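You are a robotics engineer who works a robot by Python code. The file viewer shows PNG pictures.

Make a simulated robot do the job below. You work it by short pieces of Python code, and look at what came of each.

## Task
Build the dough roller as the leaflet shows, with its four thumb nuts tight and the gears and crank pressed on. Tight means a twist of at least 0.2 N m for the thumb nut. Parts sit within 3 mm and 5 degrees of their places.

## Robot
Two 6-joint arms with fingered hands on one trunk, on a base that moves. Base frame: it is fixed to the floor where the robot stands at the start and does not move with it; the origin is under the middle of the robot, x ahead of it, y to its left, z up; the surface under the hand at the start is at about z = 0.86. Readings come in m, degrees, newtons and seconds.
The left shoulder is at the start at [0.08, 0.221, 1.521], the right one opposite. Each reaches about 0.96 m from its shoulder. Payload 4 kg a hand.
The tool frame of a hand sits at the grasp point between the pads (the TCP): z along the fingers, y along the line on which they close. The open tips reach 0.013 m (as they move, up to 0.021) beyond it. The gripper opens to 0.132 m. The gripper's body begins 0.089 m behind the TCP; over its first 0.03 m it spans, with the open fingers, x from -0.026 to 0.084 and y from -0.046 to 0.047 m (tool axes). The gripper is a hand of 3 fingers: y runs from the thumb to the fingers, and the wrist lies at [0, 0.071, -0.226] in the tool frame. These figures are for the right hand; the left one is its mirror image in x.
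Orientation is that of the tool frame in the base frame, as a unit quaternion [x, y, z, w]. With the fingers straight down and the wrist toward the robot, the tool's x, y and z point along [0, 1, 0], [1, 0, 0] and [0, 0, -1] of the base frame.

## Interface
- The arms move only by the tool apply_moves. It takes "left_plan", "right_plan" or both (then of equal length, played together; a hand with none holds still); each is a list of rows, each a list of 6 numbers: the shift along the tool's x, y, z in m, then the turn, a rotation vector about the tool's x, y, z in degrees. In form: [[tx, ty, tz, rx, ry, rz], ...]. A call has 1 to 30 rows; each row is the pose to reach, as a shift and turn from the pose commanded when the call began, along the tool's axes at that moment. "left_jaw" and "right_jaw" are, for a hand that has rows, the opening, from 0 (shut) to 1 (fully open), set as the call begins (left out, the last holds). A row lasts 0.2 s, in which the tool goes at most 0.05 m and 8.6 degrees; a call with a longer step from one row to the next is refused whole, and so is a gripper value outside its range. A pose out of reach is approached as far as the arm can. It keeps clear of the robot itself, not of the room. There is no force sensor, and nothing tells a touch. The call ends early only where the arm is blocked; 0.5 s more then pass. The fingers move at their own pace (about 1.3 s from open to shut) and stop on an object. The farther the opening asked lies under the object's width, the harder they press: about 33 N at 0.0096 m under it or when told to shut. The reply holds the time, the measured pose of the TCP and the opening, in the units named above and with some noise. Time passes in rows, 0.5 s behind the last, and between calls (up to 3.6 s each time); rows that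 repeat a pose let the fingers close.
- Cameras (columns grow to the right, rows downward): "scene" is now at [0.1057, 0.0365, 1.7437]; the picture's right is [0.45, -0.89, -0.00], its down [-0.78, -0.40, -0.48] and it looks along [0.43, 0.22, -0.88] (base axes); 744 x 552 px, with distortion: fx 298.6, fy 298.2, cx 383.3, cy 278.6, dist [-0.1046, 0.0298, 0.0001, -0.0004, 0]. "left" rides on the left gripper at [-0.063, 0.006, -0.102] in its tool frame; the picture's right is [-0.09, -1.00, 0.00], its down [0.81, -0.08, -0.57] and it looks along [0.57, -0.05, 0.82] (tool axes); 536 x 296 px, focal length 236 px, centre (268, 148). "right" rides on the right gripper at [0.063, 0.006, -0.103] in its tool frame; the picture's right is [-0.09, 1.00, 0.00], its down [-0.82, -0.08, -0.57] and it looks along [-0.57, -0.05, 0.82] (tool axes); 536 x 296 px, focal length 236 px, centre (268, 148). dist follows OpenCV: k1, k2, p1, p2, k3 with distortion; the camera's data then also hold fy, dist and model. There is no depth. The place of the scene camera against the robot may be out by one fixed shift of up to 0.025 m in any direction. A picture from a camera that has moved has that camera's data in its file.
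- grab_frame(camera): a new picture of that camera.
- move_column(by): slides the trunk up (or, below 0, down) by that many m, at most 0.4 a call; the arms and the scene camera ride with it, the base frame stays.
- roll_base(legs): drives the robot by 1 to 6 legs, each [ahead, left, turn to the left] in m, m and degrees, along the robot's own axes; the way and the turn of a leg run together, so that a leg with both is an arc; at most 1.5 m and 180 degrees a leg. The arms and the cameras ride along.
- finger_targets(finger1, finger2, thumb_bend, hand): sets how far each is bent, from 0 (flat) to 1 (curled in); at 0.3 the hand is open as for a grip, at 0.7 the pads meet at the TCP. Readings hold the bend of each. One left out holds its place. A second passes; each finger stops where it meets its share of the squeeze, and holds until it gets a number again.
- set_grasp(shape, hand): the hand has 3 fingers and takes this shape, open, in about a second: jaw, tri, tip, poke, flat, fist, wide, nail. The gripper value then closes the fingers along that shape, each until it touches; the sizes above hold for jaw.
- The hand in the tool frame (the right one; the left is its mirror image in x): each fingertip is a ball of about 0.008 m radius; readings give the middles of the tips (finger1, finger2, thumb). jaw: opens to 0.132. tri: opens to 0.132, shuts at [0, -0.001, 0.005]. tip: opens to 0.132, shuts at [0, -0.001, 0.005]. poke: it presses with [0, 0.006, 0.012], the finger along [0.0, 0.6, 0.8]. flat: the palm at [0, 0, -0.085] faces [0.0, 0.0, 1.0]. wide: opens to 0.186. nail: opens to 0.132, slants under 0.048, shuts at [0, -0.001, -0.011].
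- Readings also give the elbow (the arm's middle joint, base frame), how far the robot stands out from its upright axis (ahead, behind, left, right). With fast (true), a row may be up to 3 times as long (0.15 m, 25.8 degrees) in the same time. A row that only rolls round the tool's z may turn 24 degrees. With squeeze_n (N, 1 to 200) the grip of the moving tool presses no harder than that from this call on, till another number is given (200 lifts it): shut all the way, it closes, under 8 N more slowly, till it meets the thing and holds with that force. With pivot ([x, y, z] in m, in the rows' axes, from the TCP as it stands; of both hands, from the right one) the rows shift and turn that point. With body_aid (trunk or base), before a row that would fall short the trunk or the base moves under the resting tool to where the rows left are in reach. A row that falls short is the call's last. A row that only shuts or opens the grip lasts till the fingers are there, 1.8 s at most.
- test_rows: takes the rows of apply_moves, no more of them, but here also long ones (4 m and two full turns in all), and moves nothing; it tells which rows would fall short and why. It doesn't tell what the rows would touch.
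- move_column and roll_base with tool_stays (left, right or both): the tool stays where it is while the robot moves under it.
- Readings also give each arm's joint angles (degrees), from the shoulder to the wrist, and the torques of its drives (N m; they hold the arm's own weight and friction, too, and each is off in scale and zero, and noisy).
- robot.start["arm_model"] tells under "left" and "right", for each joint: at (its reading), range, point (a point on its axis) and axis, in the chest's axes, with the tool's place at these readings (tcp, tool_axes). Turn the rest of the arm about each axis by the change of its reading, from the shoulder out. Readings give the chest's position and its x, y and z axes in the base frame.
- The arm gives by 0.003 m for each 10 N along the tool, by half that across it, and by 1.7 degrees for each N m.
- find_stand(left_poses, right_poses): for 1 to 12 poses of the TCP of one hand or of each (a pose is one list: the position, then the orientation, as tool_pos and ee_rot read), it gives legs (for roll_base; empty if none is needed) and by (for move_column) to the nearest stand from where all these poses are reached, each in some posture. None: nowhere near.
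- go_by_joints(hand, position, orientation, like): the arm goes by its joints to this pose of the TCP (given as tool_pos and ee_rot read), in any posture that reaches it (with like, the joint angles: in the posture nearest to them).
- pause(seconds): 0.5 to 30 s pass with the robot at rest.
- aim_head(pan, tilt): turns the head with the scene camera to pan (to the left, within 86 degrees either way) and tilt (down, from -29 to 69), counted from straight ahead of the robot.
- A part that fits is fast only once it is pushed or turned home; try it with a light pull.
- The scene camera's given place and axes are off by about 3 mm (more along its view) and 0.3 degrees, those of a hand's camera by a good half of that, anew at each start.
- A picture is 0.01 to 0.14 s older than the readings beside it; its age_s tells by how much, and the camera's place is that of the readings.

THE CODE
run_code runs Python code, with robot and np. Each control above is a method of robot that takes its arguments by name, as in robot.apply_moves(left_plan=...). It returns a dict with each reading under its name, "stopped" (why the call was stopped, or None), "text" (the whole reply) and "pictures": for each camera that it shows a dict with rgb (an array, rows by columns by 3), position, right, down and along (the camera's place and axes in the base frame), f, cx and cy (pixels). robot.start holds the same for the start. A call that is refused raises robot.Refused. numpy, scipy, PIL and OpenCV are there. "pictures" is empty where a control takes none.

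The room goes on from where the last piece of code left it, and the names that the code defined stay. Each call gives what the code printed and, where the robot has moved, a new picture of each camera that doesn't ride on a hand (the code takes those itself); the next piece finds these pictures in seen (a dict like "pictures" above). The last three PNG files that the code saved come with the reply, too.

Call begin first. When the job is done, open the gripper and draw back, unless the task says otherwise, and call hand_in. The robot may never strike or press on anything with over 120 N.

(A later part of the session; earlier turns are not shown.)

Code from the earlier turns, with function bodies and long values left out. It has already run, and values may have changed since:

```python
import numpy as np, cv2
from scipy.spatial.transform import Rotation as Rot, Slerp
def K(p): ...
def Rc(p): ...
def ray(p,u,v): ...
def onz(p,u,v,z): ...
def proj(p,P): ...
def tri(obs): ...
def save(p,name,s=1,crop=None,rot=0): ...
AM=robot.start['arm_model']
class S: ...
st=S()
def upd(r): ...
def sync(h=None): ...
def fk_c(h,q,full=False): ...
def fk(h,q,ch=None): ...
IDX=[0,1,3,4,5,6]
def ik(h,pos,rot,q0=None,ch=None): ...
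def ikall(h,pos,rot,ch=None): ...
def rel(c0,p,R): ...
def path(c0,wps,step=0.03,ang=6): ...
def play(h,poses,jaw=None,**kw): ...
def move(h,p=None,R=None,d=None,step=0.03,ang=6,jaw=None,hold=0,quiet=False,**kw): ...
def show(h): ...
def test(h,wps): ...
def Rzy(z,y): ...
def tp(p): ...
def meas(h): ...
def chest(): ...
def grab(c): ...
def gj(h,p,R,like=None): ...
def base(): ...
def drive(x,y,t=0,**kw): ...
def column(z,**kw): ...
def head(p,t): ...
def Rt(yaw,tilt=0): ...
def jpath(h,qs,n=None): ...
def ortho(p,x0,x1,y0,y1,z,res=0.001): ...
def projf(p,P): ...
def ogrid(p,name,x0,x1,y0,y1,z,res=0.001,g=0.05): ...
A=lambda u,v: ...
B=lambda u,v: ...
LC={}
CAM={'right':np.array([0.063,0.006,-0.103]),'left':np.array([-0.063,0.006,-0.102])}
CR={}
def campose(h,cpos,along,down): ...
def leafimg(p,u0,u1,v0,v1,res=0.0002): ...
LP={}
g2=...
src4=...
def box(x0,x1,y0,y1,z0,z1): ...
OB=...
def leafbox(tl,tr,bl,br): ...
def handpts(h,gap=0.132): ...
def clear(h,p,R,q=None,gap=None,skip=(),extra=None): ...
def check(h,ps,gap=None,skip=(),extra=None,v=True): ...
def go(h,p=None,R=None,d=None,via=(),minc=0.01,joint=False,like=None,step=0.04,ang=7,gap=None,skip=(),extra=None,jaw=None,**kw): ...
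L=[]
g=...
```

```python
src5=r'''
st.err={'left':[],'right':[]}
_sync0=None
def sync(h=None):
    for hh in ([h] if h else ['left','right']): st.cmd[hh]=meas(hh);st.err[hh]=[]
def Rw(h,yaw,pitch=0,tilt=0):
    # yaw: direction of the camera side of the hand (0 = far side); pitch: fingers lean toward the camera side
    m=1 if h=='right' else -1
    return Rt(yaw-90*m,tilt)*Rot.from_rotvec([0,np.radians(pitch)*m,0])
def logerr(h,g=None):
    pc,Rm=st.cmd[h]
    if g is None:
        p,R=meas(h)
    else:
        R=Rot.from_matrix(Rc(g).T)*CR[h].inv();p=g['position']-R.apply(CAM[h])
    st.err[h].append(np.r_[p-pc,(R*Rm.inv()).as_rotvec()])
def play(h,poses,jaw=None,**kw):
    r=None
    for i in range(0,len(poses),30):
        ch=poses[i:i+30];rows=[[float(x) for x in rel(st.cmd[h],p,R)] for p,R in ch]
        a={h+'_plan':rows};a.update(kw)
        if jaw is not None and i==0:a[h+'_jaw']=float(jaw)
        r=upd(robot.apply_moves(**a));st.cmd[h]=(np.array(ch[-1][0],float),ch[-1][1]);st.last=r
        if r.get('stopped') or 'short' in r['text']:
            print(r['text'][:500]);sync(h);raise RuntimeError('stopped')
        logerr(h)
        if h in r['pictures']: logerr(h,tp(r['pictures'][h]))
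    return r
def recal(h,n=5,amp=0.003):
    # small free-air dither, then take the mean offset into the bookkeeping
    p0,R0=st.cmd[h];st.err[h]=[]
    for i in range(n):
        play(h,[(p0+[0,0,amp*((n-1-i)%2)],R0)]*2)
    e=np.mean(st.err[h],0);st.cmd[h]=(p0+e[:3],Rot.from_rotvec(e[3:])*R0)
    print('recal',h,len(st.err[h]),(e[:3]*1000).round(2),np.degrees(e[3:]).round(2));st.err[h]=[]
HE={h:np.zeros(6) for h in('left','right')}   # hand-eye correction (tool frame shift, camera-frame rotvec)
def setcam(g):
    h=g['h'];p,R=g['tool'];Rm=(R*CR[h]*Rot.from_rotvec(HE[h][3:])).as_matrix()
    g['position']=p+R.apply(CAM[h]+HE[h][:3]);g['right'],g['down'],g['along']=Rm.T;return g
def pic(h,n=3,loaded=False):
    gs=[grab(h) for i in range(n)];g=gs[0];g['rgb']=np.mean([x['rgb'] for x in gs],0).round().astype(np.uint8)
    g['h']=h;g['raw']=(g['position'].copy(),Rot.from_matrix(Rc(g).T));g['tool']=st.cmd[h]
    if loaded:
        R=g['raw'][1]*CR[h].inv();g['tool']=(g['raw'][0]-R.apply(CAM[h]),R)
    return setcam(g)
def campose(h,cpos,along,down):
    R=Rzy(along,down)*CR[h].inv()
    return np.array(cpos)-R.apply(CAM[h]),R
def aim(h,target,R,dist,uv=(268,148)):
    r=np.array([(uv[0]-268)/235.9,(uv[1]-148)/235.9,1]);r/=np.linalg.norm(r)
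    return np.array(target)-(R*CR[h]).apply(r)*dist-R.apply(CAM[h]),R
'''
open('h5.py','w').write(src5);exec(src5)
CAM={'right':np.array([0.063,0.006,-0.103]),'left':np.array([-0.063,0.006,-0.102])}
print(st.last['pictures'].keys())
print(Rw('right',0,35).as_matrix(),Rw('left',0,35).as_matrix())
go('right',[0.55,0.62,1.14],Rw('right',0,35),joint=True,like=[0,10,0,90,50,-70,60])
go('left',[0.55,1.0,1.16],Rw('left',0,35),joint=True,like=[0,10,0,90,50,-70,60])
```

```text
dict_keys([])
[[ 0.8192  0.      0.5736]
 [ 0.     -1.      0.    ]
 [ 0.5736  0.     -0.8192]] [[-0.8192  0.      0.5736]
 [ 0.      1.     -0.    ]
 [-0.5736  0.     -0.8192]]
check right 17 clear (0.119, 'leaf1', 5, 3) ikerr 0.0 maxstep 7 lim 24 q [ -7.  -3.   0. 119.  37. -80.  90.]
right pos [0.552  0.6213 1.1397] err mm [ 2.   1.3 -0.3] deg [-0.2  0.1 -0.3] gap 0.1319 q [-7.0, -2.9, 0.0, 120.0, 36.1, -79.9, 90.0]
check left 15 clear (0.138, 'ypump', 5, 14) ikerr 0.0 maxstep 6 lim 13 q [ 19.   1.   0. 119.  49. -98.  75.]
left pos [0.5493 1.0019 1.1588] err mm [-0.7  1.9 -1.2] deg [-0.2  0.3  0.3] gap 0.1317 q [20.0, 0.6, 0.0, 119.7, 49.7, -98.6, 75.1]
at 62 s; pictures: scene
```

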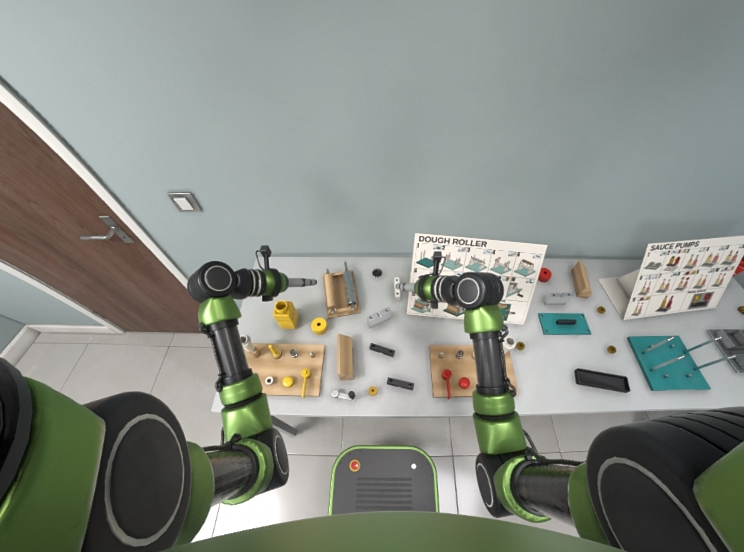

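```python
src5=src5.replace("play(h,[(p0+[0,0,amp*((n-1-i)%2)],R0)]*2)","play(h,[(p0+[0,0,amp*((n-1-i)%2)],R0)]*2);logerr(h,grab(h))");open('h5.py','w').write(src5)
exec(src5[src5.index('def recal'):src5.index('HE={')])
drive(-0.03,0.95);recal('right')
V={}
R=Rw('right',0,35)
for n,t,d in(('crank',[0.37,0.81,0.88],0.24),('caps',[0.44,0.72,0.87],0.22),('gray',[0.62,0.745,0.89],0.21),('white',[0.76,0.73,0.88],0.21),('roll',[0.72,0.89,0.91],0.24)):
    p,_=aim('right',t,R,d);go('right',p,R);V[n]=pic('right')
save(np.vstack([V['crank']['rgb'],V['caps']['rgb']]),'a.png',2.5)
save(np.vstack([V['gray']['rgb'],V['white']['rgb']]),'b.png',2.5)
save(V['roll'],'c.png',2.5)
```

```text
base [-0.0263  0.9459 -0.4   ]
recal right 10 [ 1.14 -0.78 -0.77] [0.19 0.13 0.02]
check right 6 clear (0.053, 'ramp1', 10, 5) ikerr 0.0 maxstep 5 lim 27 q [ -3. -28.   0. 116.  45. -61.  66.]
right pos [0.3777 0.8032 1.0001] err mm [0.  0.4 1. ] deg [-0.1 -0.1 -0.2] gap 0.1319 q [-2.5, -28.9, 0.0, 117.1, 45.3, -60.6, 66.4]
check right 3 clear (0.032, 'ramp1', 10, 1) ikerr 0.0 maxstep 8 lim 35 q [ 17. -15.   0. 102.  50. -75.  52.]
right pos [0.4465 0.7148 0.9677] err mm [-1.1  0.9 -1.5] deg [-0.1 -0.1 -0.1] gap 0.1319 q [17.1, -15.8, 0.0, 102.9, 50.5, -74.6, 51.2]
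check right 5 clear (0.031, 'cradle', 10, 3) ikerr 0.0 maxstep 7 lim 42 q [  7.  11.   0.  75.  49. -67.  58.]
right pos [0.626  0.7397 0.9787] err mm [-1.7  0.3 -0.5] deg [-0.1 -0.1 -0.1] gap 0.1319 q [7.0, 10.4, 0.0, 76.9, 48.7, -67.1, 58.2]
check right 4 clear (0.005, 'leaf1', 6, 2) ikerr 7.4 maxstep 28 lim 10 q [  7.  48.   0.  12.  62. -50.  32.]
Traceback (most recent call last):
  File "code20", line 7, in <module>
    p,_=aim('right',t,R,d);go('right',p,R);V[n]=pic('right')
                           ~~^^^^^^^^^^^^^
AssertionError: unsafe path
at 73 s; pictures: scene
```

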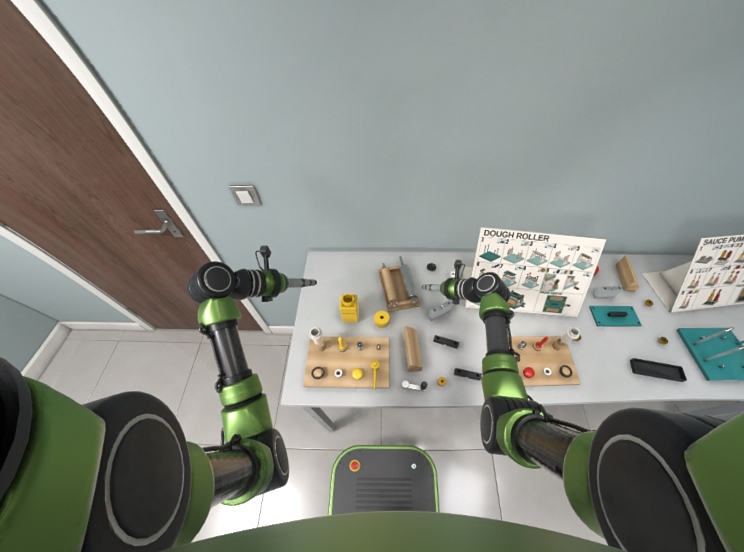

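```python
go('right',[0.72,0.76,1.03],R);V['white']=pic('right')
go('right',[0.72,0.89,1.03],R);V['roll']=pic('right')
save(np.vstack([V['crank']['rgb'],V['caps']['rgb']]),'a.png',2.5)
save(np.vstack([V['gray']['rgb'],V['white']['rgb']]),'b.png',2.5)
save(V['roll'],'c.png',2.5)
```

```text
check right 3 clear (0.032, 'leaf1', 0, 1) ikerr 0.0 maxstep 6 lim 48 q [  4.  26.   0.  62.  47. -66.  62.]
right pos [0.7193 0.7598 1.0289] err mm [-0.7 -0.2 -1.1] deg [-0.1 -0.1 -0.1] gap 0.1319 q [3.7, 25.0, 0.0, 64.5, 47.1, -66.1, 62.4]
check right 4 clear (0.07, 'leaf1', 5, 0) ikerr 0.0 maxstep 3 lim 52 q [-10.  28.   0.  60.  43. -56.  72.]
right pos [0.7191 0.8895 1.0293] err mm [-0.9 -0.5 -0.7] deg [-0.1 -0.1 -0.1] gap 0.1319 q [-10.0, 26.4, 0.0, 62.4, 42.1, -55.9, 73.0]
at 77 s; pictures: scene, a.png, b.png, c.png
```

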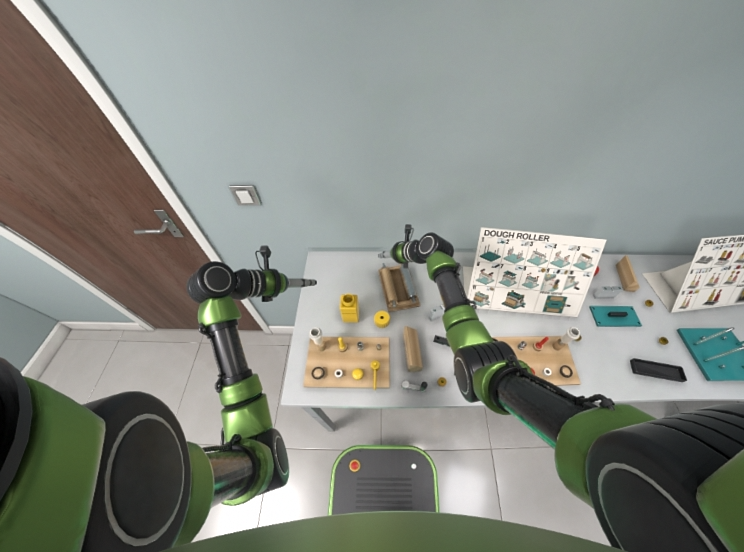

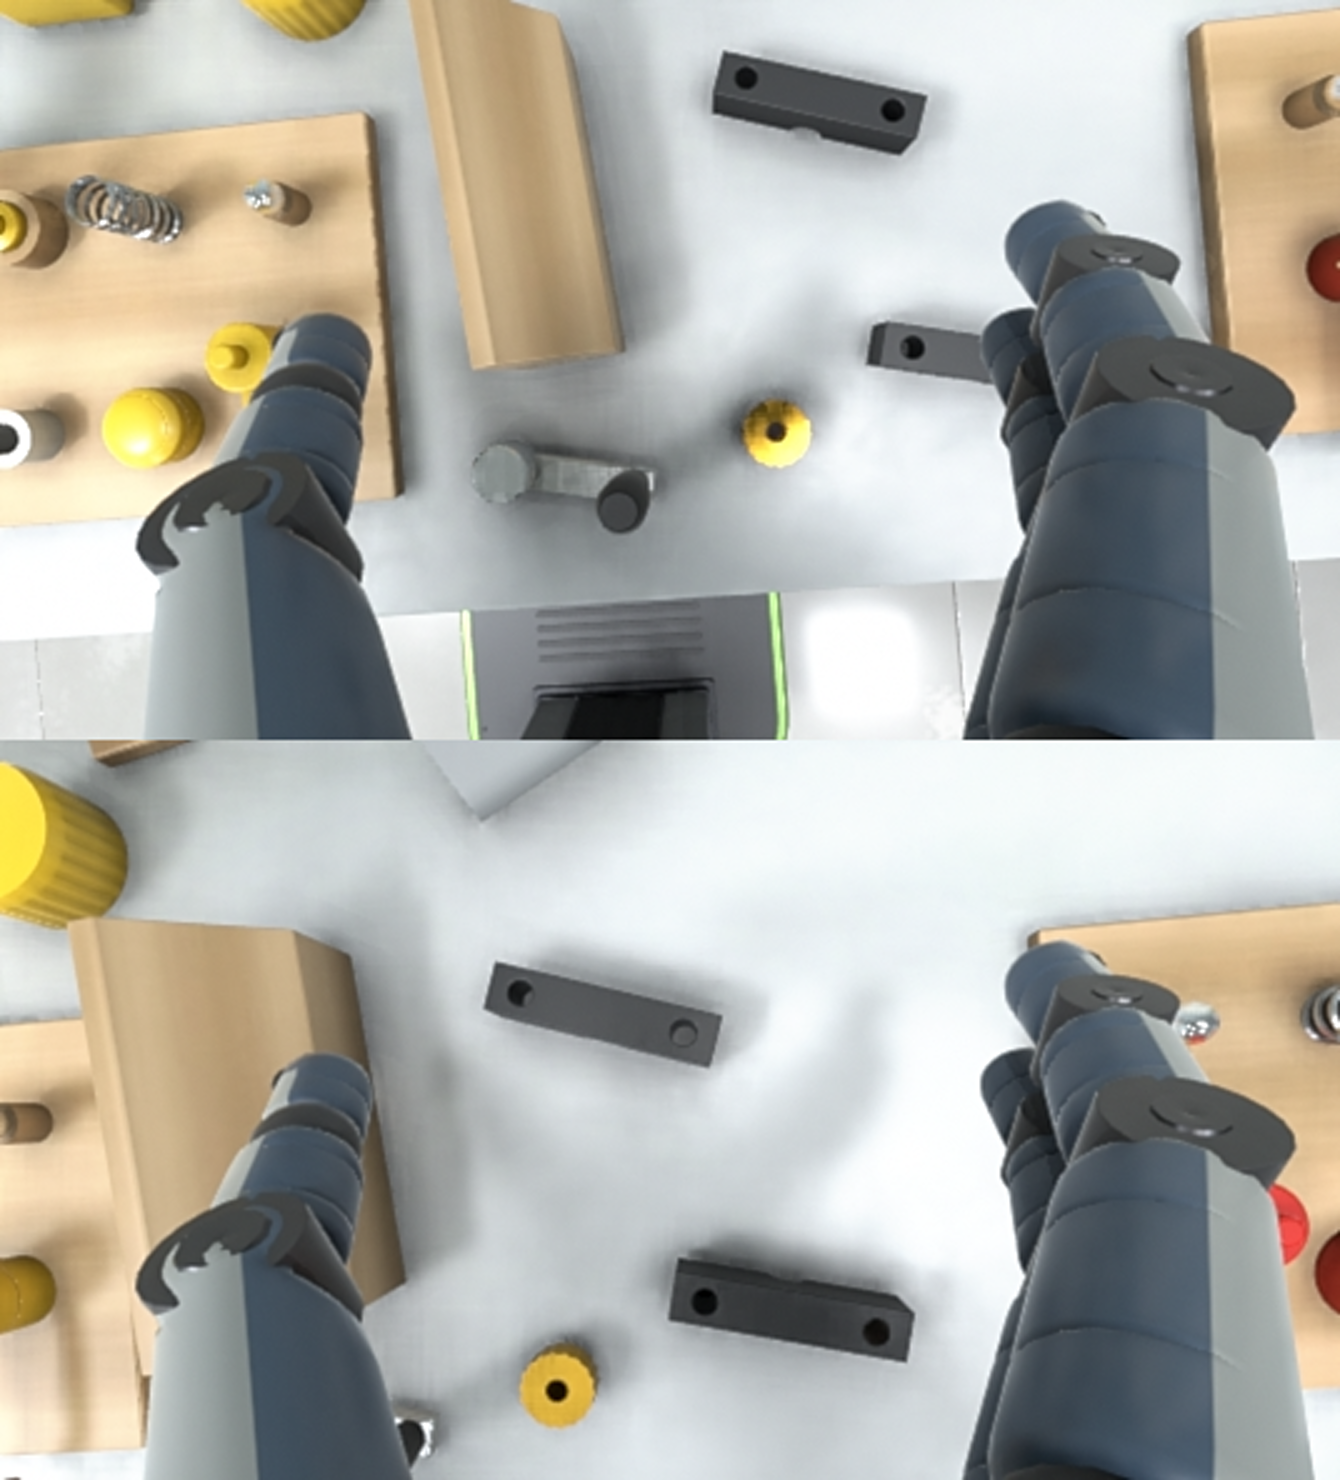

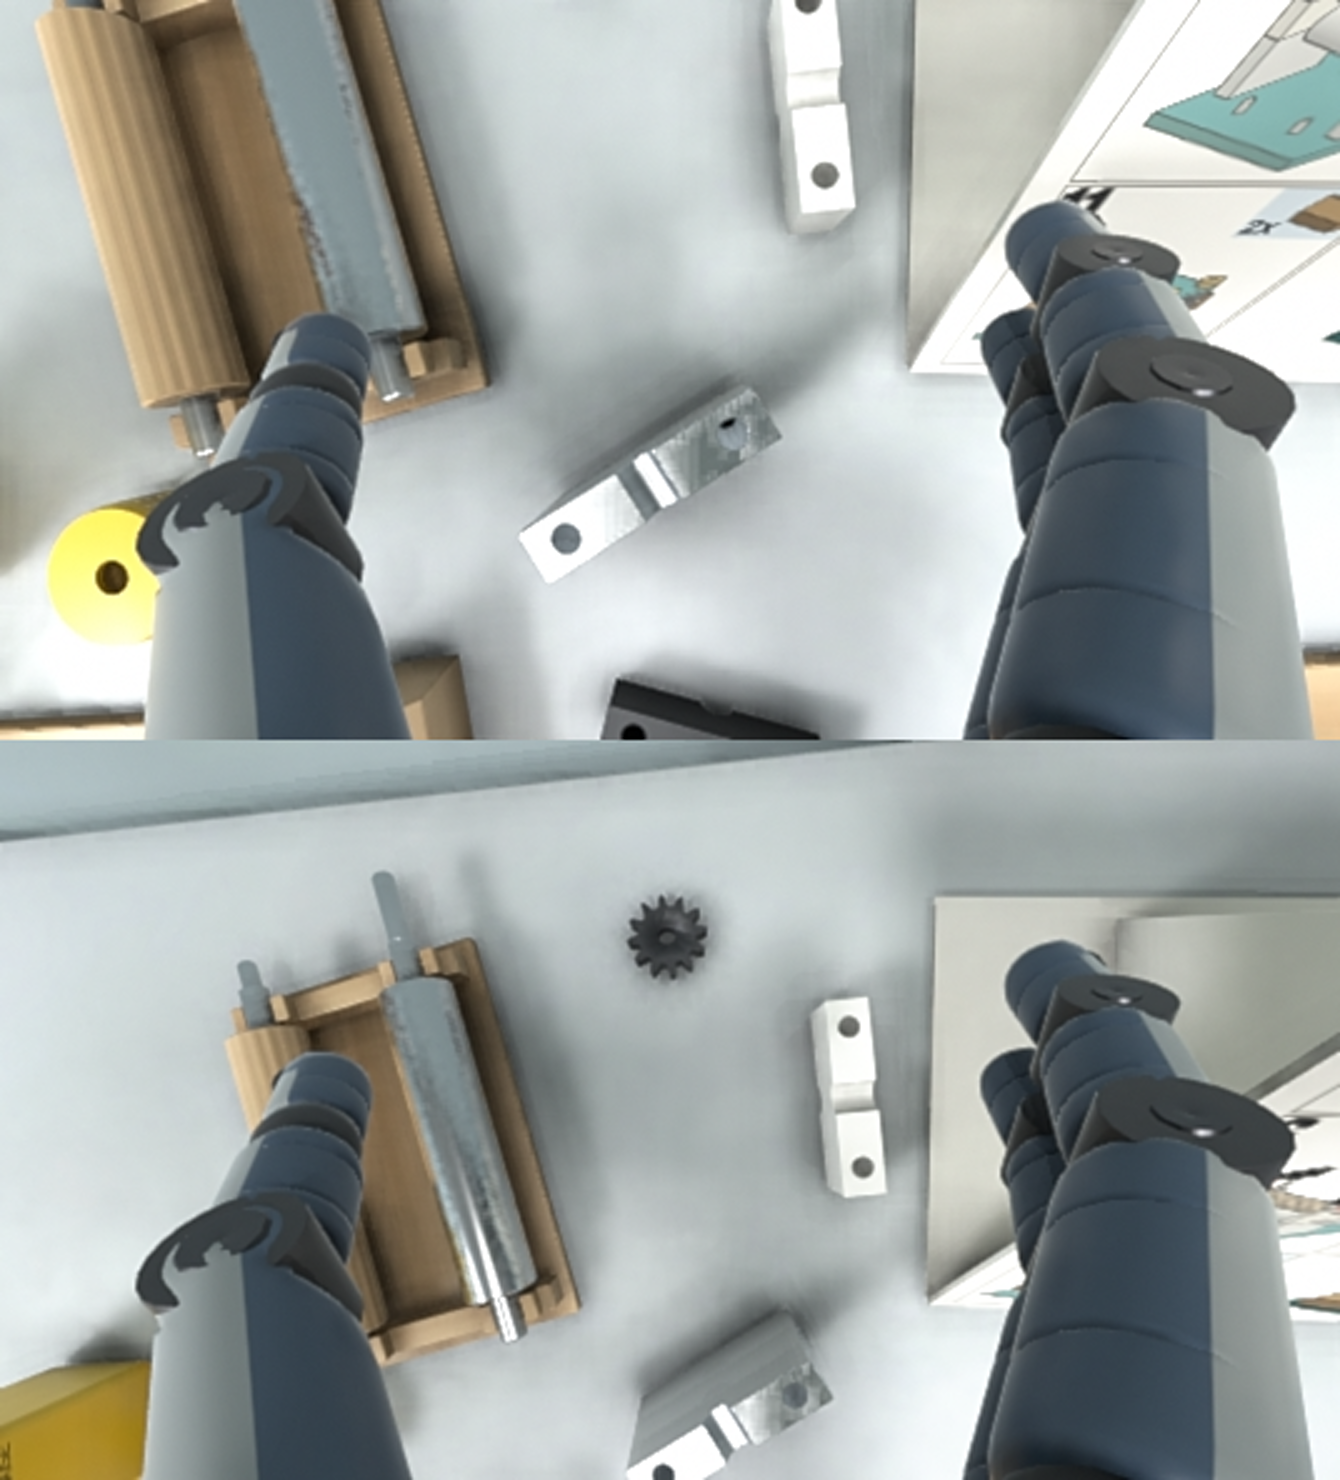

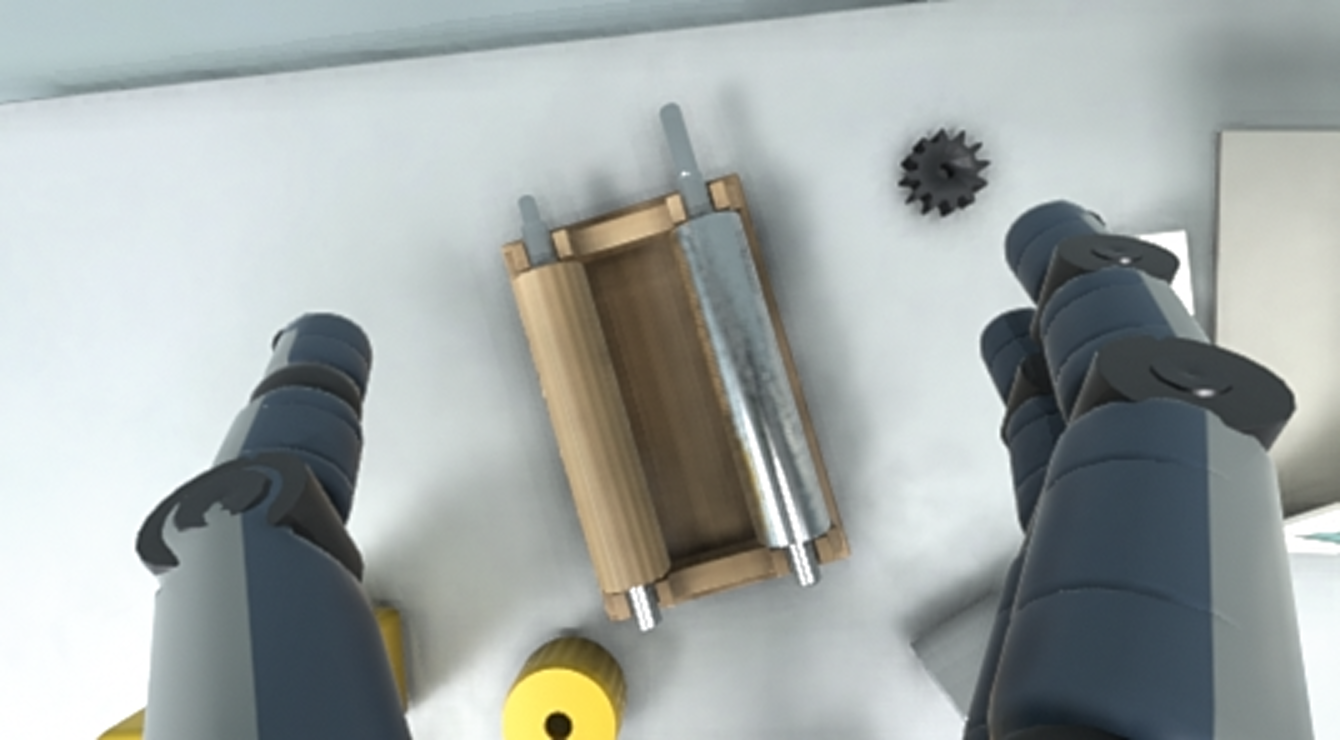

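```python
def D(g,u,v,s=2.5,ox=0,oy=0): 
    H=296*s
    if ox==0 and oy==0 and v>H: v-=H
    return (g,ox+(u+.5)/s-.5,oy+(v+.5)/s-.5)
def T(n,*o):
    x,e=tri(o);print(n,x,e);return x
c,k,g,w,r_=V['crank'],V['caps'],V['gray'],V['white'],V['roll']
a=T('cap1 h1',D(c,745,77),D(k,519,993));b=T('cap1 h2',D(c,892,110),D(k,683,1033));print(np.linalg.norm(a-b))
a=T('cap1 c1',D(c,723,51),D(k,497,963));b=T('cap1 c2',D(c,927,96),D(k,721,1016));d=T('cap1 c3',D(c,917,138),D(k,709,1067));print(np.linalg.norm(a-b),np.linalg.norm(d-b))
T('cap2 h1',D(c,911,346),D(k,705,1301))
T('nut',D(c,776,431),D(k,556,1390))
T('gray h1',D(g,565,538),D(w,663,1472));T('gray h2',D(g,732,432),D(w,795,1394))
T('gray c',D(g,783,436),D(w,833,1397));T('gray bottom',D(k,482,820),D(r_,914,642))
T('white h1',D(g,825,175),D(w,862,1167));T('white c',D(g,855,208),D(w,886,1192));T('white c2',D(g,802,213),D(w,845,1196))
T('gear',D(w,667,937),D(r_,945,172))
a=T('steel near',D(g,394,397),D(w,513,1338),D(r_,808,582));b=T('steel far',D(w,381,874),D(r_,669,105));print(np.linalg.norm(a-b))
a=T('wood near',D(g,206,452),D(r_,648,628));b=T('wood far',D(w,246,963),D(r_,527,198));print(np.linalg.norm(a-b))
T('leaf corner',D(g,912,373),D(w,930,1304));T('leaf foot',D(w,935,897),D(r_,1220,130))
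T('ramp',D(c,623,351),D(k,406,1282));T('ramp',D(c,556,15),D(k,295,931))
```

```text
cap1 h1 [0.4866 0.7709 0.8789] [0.0003, 0.0003]
cap1 h2 [0.4676 0.7131 0.8773] [0.0001, 0.0001]
0.060918126454854865
cap1 c1 [0.4987 0.7788 0.8774] [0.0002, 0.0002]
cap1 c2 [0.4724 0.6988 0.8765] [0.0002, 0.0002]
cap1 c3 [0.4546 0.7048 0.8793] [0.0002, 0.0002]
0.08419813155526105 0.018987165785918577
cap2 h1 [0.3719 0.713  0.8793] [0.0007, 0.0007]
nut [0.3422 0.7692 0.8783] [0.0002, 0.0002]
gray h1 [0.5707 0.7805 0.9191] [0.0003, 0.0003]
gray h2 [0.6002 0.7268 0.9221] [0.0005, 0.0005]
gray c [0.5978 0.712  0.921 ] [0.0008, 0.0008]
gray bottom [0.5667 0.7896 0.8488] [0.0005, 0.0005]
white h1 [0.6822 0.6879 0.8961] [0.0008, 0.0008]
white c [0.6706 0.6782 0.8942] [0.0008, 0.0008]
white c2 [0.6703 0.6961 0.8953] [0.0005, 0.0005]
gear [0.7949 0.7648 0.869 ] [0.0003, 0.0003]
steel near [0.6175 0.8457 0.8934] [0.0011, 0.0003, 0.0008]
steel far [0.8284 0.8899 0.8924] [0.0001, 0.0001]
0.21551978914477768
wood near [0.6027 0.9161 0.8955] [0.0011, 0.0011]
wood far [0.7939 0.9558 0.8928] [0.0004, 0.0004]
0.1953228987384098
leaf corner [0.6119 0.6538 0.8665] [0.0007, 0.0007]
leaf foot [0.8042 0.636  0.862 ] [0.0, 0.0]
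ramp [0.3802 0.8313 0.8609] [0.0001, 0.0001]
ramp [0.5116 0.8433 0.8929] [0.0005, 0.0005]
at 77 s; pictures: none, as the robot has not moved
```

```python
src6=r'''
def park(h,z=1.14,x=0.50,R=None,**kw):
    b=base();m=1 if h=='right' else -1
    p0=st.cmd[h][0];R=Rw(h,0,35) if R is None else R
    return go(h,[b[0]+x,b[1]-m*0.24,z],R,**kw)
def drive_check(x,y,extra={}):
    b=base();w=(9,)
    for h in('left','right'):
        p,R=st.cmd[h];pts=fk(h,st.r[h+'_joint angles'])[2]
        for t in np.linspace(0,1,30):
            d=np.array([x-b[0],y-b[1],0])*t
            X=np.array([np.r_[R.inv().apply(pts[3]+(pts[5]-pts[3])*k-p),.07] for k in np.linspace(0,1,5)])
            if h in extra:X=np.vstack([X,extra[h]])
            c=clear(h,p+d,R,extra=X)+(h,)
            if c[0]<w[0]:w=c
    return w
def sdrive(x,y,t=0,extra={},minc=0.03):
    w=drive_check(x,y,extra);print('drive clear',w);assert w[0]>=minc
    return drive(x,y,t)
'''
open('h6.py','w').write(src6);exec(src6)
park('right');park('left')
sdrive(0,-0.03);recal('right')
R=Rw('right',0,35)
for n,p in(('b0',[0.44,-0.25,1.08]),('b1',[0.50,-0.19,1.07]),('b2',[0.38,-0.31,1.07])):
    go('right',p,R);V[n]=pic('right');save(V[n],n+'.png',2.5)
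```

```text
check right 9 clear (0.089, 'cradle', 5, 0) ikerr 0.0 maxstep 10 lim 20 q [ 17.  -8.   0. 125.  48. -95.  74.]
right pos [0.4715 0.7057 1.1408] err mm [-2.3  0.   0.8] deg [-0.1 -0.1 -0.1] gap 0.1319 q [17.3, -8.9, 0.0, 125.9, 48.3, -94.5, 73.8]
check left 2 clear (0.118, 'ypump', 10, 1) ikerr 0.0 maxstep 5 lim 18 q [ 17.  -8.   0. 125.  48. -95.  74.]
left pos [0.4733 1.1843 1.1389] err mm [-0.4 -1.5 -1.1] deg [ 0.  -0.1 -0.3] gap 0.1317 q [17.2, -8.7, 0.0, 125.6, 48.5, -94.5, 73.5]
drive clear (0.111, 'ypump', 5, 'left')
base [ 0.0111 -0.0298  0.5   ]
recal right 10 [ 0.11 -0.57 -1.13] [-0.07 -0.03  0.02]
check right 3 clear (0.051, 'rods', 5, 2) ikerr 0.0 maxstep 5 lim 20 q [ 18. -22.   0. 127.  48. -87.  64.]
right pos [ 0.4402 -0.2509  1.0809] err mm [ 0.2 -0.9  0.9] deg [-0.   0.1  0. ] gap 0.1319 q [19.1, -22.9, 0.0, 127.0, 48.7, -86.9, 63.3]
check right 3 clear (0.043, 'rods', 5, 2) ikerr 0.0 maxstep 6 lim 23 q [  3. -15.   0. 119.  43. -76.  74.]
right pos [ 0.5006 -0.1891  1.0706] err mm [0.6 0.9 0.6] deg [-0.1  0.  -0.1] gap 0.1319 q [3.1, -15.3, 0.0, 119.8, 42.9, -76.1, 74.6]
check right 5 clear (0.041, 'rods', 5, 0) ikerr 0.0 maxstep 9 lim 14 q [  40.  -27.    0.  127.   52. -101.   48.]
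time_s: 93.2
left_tool_pos: [0.3745, 0.4065, 1.1395]
left_ee_rot: [-0.202, 0.932, 0.063, 0.295]
left_finger_gap: 0.1317
left_shape: jaw
left_bend: [0.3, 0.3, 0.3]
left_fingertips: [[-0.0119, 0.0737, 0.0056], [0.0123, 0.0739, 0.0049], [0.0001, -0.0743, 0.0045]]
left_joint angles: [17.2, -8.6, 0.0, 125.5, 48.5, -94.5, 73.5]
left_joint torques: [-1.24, 6.88, 1.98, 6.63, 0.43, 0.47, 0.0]
left_elbow: [-0.0123, 0.2015, 1.2019]
right_tool_pos: [0.4889, -0.0878, 1.0695]
right_ee_rot: [0.932, 0.2, 0.295,
Traceback (most recent call last):
  File "code23", line 26, in <module>
    go('right',p,R);V[n]=pic('right');save(V[n],n+'.png',2.5)
    ~~^^^^^^^^^^^^^
RuntimeError: stopped
at 93 s; pictures: scene, b0.png, b1.png
```

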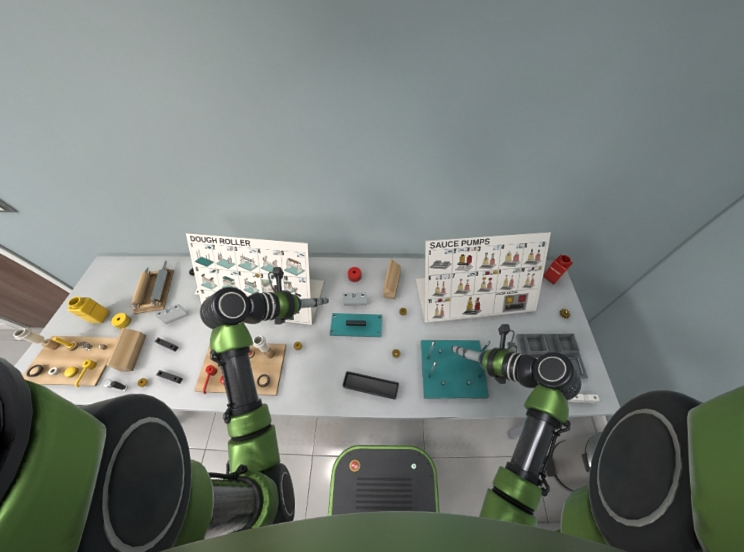

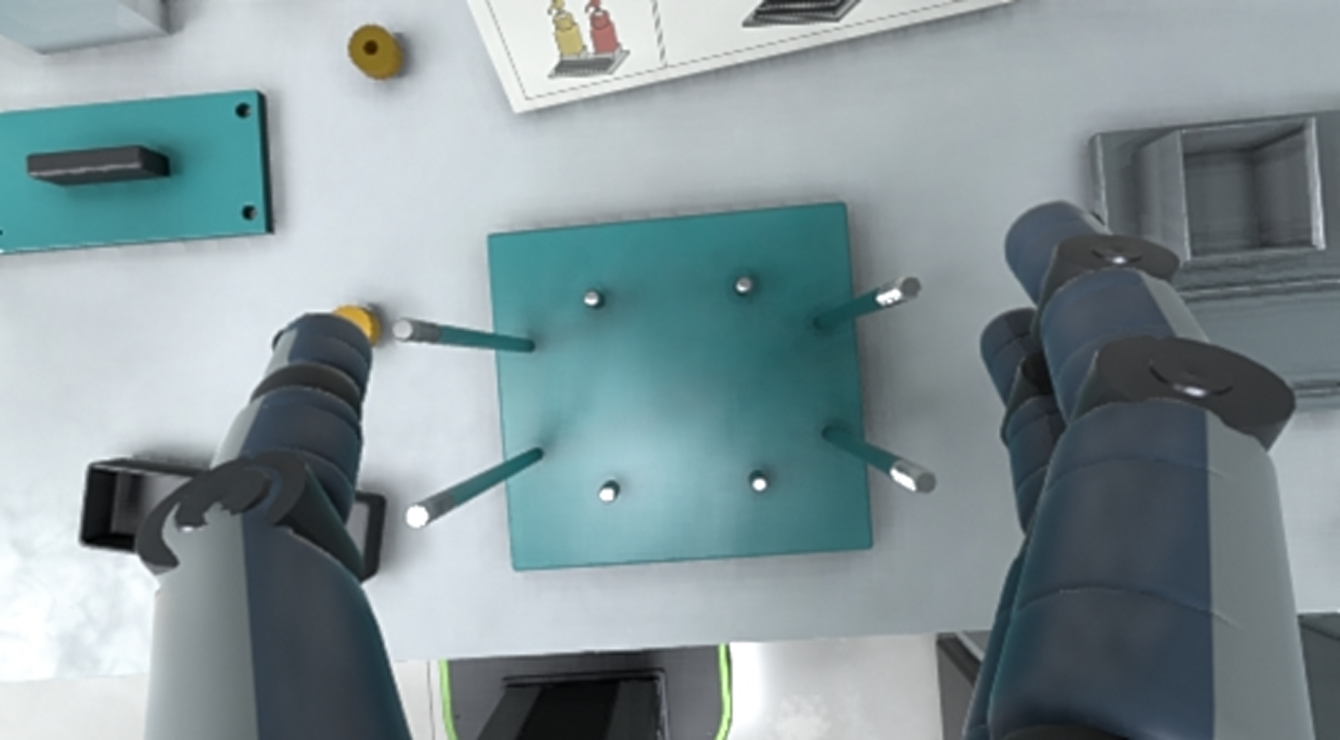

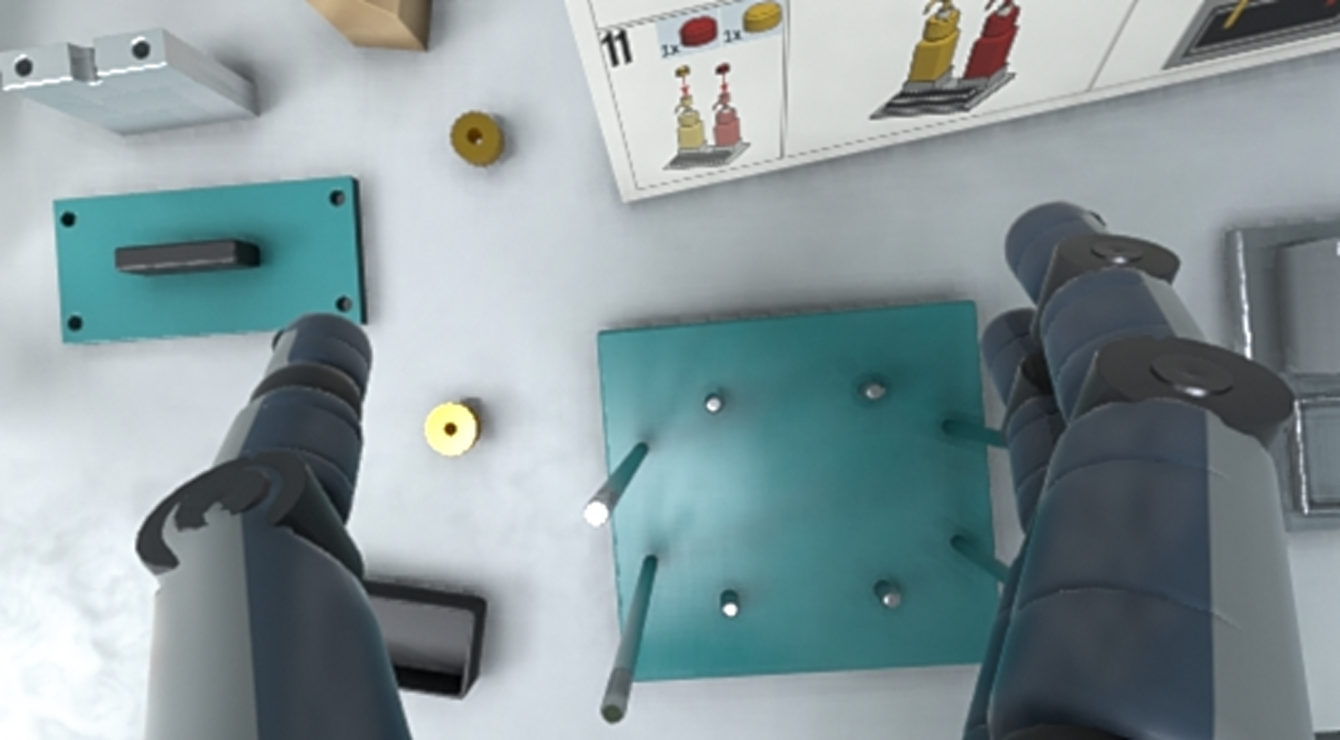

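```python
print(st.last['text'][500:]);print(st.last['stopped'])
a,b=V['b0'],V['b1']
P={}
P['FL']=T('base FL',D(a,488,235),D(b,598,332));P['FR']=T('base FR',D(a,846,203),D(b,975,301));P['NL']=T('base NL',D(a,514,571),D(b,632,682))
print(onz(*D(a,872,548),P['FR'][2]))
T('rod FL top',D(a,403,329),D(b,595,515));T('rod NL top',D(a,415,517),D(b,612,712))
T('pin FL',D(a,592,299),D(b,713,405));T('pin FR',D(a,745,285),D(b,876,392));T('pin NL',D(a,607,493),D(b,730,610));T('pin NR',D(a,759,484),D(b,891,600))
T('top h',D(a,243,110),D(b,336,197));T('top h',D(a,248,212),D(b,343,303));T('nut',D(a,371,47),D(b,475,137))
T('handle',D(a,28,157),D(b,116,248));T('leaf',D(a,517,112),D(b,626,202))
```

```text
-0.063]
right_finger_gap: 0.1319
right_shape: jaw
right_bend: [0.3, 0.3, 0.3]
right_fingertips: [[0.0125, 0.0731, 0.0055], [-0.0121, 0.074, 0.0057], [0.0004, -0.0743, 0.0043]]
right_joint angles: [29.7, -25.7, 0.0, 127.0, 51.1, -93.1, 54.5]
right_joint torques: [-0.58, 1.07, -2.43, 7.61, 0.45, 0.42, -0.21]
right_elbow: [0.0547, -0.1797, 1.2269]
right hand out of reach, approached as far as the arm can: row 4 (row 4: the arm would meet the robot's body; short by 0.007 m and 0.0 degrees)
right joints allow a turn about the tool's z of: [0.0, -240.0]
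trunk travel left (down, up): [-0.832, 0.008]
robot x, y, heading: [0.0225, -0.0226, 24.8]
stands out: [0.525, 0.29, 0.373, 0.393]
chest position: [0.0212, -0.0204, 1.5796]
chest axes: [[0.9081, 0.4187, -0.0009], [-0.4187, 0.9081, -0.0002], [0.0008, 0.0005, 1.0]]
head pan, tilt: [0.1, 55.0]
None
base FL [ 0.5164 -0.1411  0.8741] [0.0002, 0.0002]
base FR [ 0.5164 -0.3409  0.8723] [0.0, 0.0]
base NL [ 0.3308 -0.1456  0.8845] [0.001, 0.001]
[ 0.3269 -0.3405  0.8723]
rod FL top [ 0.4519 -0.1612  1.0173] [0.0006, 0.0006]
rod NL top [ 0.3923 -0.1609  1.0169] [0.0003, 0.0003]
pin FL [ 0.4734 -0.1998  0.8892] [0.0003, 0.0003]
pin FR [ 0.4738 -0.2811  0.891 ] [0.0001, 0.0001]
pin NL [ 0.3706 -0.2004  0.8939] [0.0005, 0.0005]
pin NR [ 0.3699 -0.2803  0.8916] [0.0, 0.0]
top h [0.6071 0.0061 0.8619] [0.0005, 0.0005]
top h [0.5453 0.0052 0.865 ] [0.0001, 0.0001]
nut [ 0.6274 -0.0829  0.8761] [0.0005, 0.0005]
handle [0.5844 0.1237 0.8794] [0.0002, 0.0002]
leaf [ 0.5872 -0.1609  0.8662] [0.0002, 0.0002]
at 93 s; pictures: none, as the robot has not moved
```

```python
src5=src5.replace("print(r['text'][:500]);","print([l for l in r['text'].split('\\n') if 'short' in l]);");open('h5.py','w').write(src5)
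exec(src5[src5.index('def play'):src5.index('def recal')])
OB['rods']=box(.385,.458,-.327,-.155,.86,1.02)
go('right',[0.5,-0.25,1.10])
sdrive(-0.10,-0.05);recal('right',7)
BC=np.array([0.4217,-0.241,0.874])
CV=[]
plan=[(0,35,[.43,-.24,1.08]),(0,10,[.42,-.24,1.07]),(50,10,[.42,-.24,1.07]),(100,10,[.42,-.24,1.07]),(50,30,[.42,-.24,1.07]),(-50,30,[.42,-.24,1.07]),(-45,5,[.42,-.24,1.07]),(0,55,[.46,-.24,1.08])]
for yaw,pi,p in plan:
    R=Rw('right',yaw,pi);print(yaw,pi,[q.round(0).tolist() for q in ikall('right',p,R)])
```

```text
check right 3 clear (0.044, 'rods', 5, 0) ikerr 0.0 maxstep 7 lim 22 q [ 15. -12.   0. 122.  47. -88.  70.]
right pos [ 0.4994 -0.2508  1.1014] err mm [-0.6 -0.8  1.4] deg [ 0.1  0.4 -0. ] gap 0.1319 q [15.2, -13.0, 0.0, 122.9, 47.1, -88.2, 70.3]
drive clear (0.061, 'rods', 5, 'right')
base [-0.1004 -0.0482  0.    ]
recal right 14 [-1.76 -0.55 -0.78] [ 0.06 -0.2   0.12]
0 35 [[8.0, -8.0, 0.0, 114.0, -135.0, 81.0, -107.0], [8.0, -8.0, 0.0, 114.0, 45.0, -81.0, 73.0]]
0 10 [[6.0, 5.0, 0.0, 105.0, -138.0, 102.0, -88.0], [6.0, 5.0, 0.0, 105.0, 42.0, -102.0, 92.0]]
50 10 []
100 10 []
50 30 []
-50 30 [[-12.0, -8.0, 0.0, 115.0, -3.0, -58.0, 142.0]]
-45 5 [[1.0, 1.0, 0.0, 110.0, -155.0, 80.0, -45.0], [1.0, 1.0, 0.0, 110.0, 25.0, -80.0, 135.0]]
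0 55 [[8.0, -12.0, 0.0, 109.0, -125.0, 62.0, -131.0], [8.0, -12.0, 0.0, 109.0, 55.0, -62.0, 49.0]]
at 101 s; pictures: scene
```

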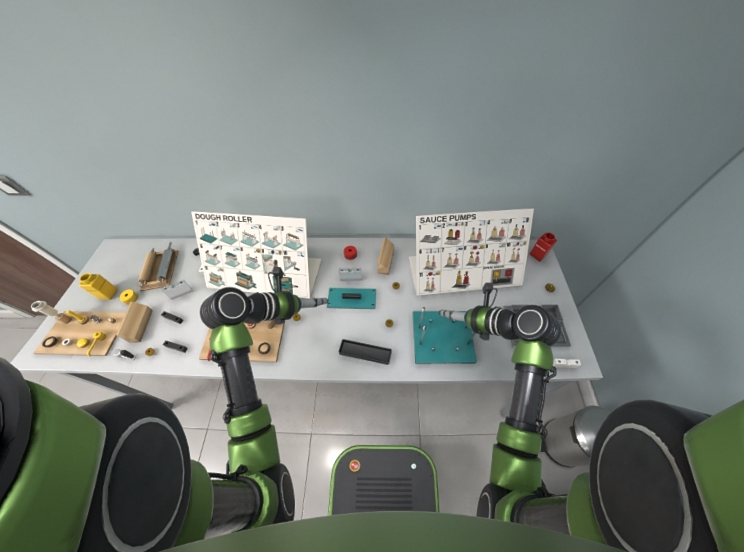

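```python
plan=[(0,35,[.43,-.24,1.08]),(0,10,[.42,-.24,1.07]),(10,15,[.44,-.22,1.07]),(-35,5,[.42,-.24,1.07]),(-70,5,[.42,-.24,1.07]),(-60,30,[.42,-.25,1.08]),(-30,40,[.44,-.26,1.08]),(0,55,[.48,-.24,1.08])]
CV=[]
for yaw,pi,p in plan:
    go('right',p,Rw('right',yaw,pi));CV.append(pic('right'))
save(np.vstack([np.hstack([CV[i]['rgb'],CV[i+1]['rgb']]) for i in(0,2,4,6)]),'a.png',1.3)
save(CV[1],'b.png',2.8)
```

```text
check right 2 clear (0.041, 'rods', 5, 1) ikerr 0.0 maxstep 5 lim 29 q [  8.  -8.   0. 114.  45. -81.  73.]
right pos [ 0.4295 -0.2402  1.0791] err mm [-0.5 -0.2 -0.9] deg [ 0.   0.2 -0.1] gap 0.1319 q [7.8, -8.3, 0.0, 115.0, 44.7, -81.3, 72.6]
check right 4 clear (0.035, 'rods', 5, 3) ikerr 0.0 maxstep 6 lim 13 q [   6.    5.    0.  105.   42. -102.   92.]
right pos [ 0.421  -0.2399  1.0716] err mm [1.  0.1 1.6] deg [-0.1 -0.1 -0.1] gap 0.1319 q [6.2, 4.5, 0.0, 106.1, 41.8, -101.7, 92.3]
check right 2 clear (0.034, 'rods', 5, 0) ikerr 0.0 maxstep 5 lim 13 q [   4.    7.    0.  102.   43. -102.   82.]
right pos [ 0.44   -0.2191  1.0707] err mm [0.  0.9 0.7] deg [-0.2 -0.1 -0.2] gap 0.1319 q [4.5, 6.2, 0.0, 103.3, 43.3, -102.4, 82.6]
check right 7 clear (0.034, 'rods', 5, 0) ikerr 0.0 maxstep 6 lim 16 q [  3.   2.   0. 109.  31. -84. 125.]
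right pos [ 0.4197 -0.2411  1.0692] err mm [-0.3 -1.1 -0.8] deg [ 0.4 -0.   0.1] gap 0.1319 q [3.1, 1.8, 0.0, 109.5, 31.2, -84.6, 124.6]
check right 5 clear (0.038, 'rods', 0, 0) ikerr 0.0 maxstep 8 lim 10 q [ -3.  -0.   0. 111.   7. -72. 162.]
right pos [ 0.42   -0.2391  1.0713] err mm [0.  0.9 1.3] deg [-0.1 -0.1 -0.2] gap 0.1319 q [-3.4, -0.7, 0.0, 112.4, 7.0, -71.9, 162.1]
check right 4 clear (0.049, 'rods', 0, 0) ikerr 0.0 maxstep 5 lim 12 q [-14.  -6.   0. 114. -12. -62. 154.]
right pos [ 0.4201 -0.2501  1.0802] err mm [ 0.1 -0.1  0.2] deg [-0.   0.2 -0.1] gap 0.1319 q [-13.9, -6.5, 0.0, 115.2, -12.5, -61.9, 153.9]
check right 5 clear (0.04, 'rods', 5, 3) ikerr 0.0 maxstep 11 lim 26 q [ -4. -12.   0. 116.  19. -53. 105.]
right pos [ 0.4393 -0.2594  1.0802] err mm [-0.7  0.6  0.2] deg [ 0.  -0.2  0. ] gap 0.1319 q [-3.5, -12.4, 0.0, 116.7, 19.3, -53.1, 104.3]
check right 5 clear (0.038, 'rods', 5, 2) ikerr 0.0 maxstep 12 lim 32 q [  8.  -9.   0. 106.  55. -61.  49.]
right pos [ 0.479  -0.2395  1.0802] err mm [-1.   0.5  0.2] deg [-0.2 -0.2 -0. ] gap 0.1319 q [7.9, -10.0, 0.0, 107.3, 55.1, -61.6, 49.2]
at 112 s; pictures: scene, a.png, b.png
```

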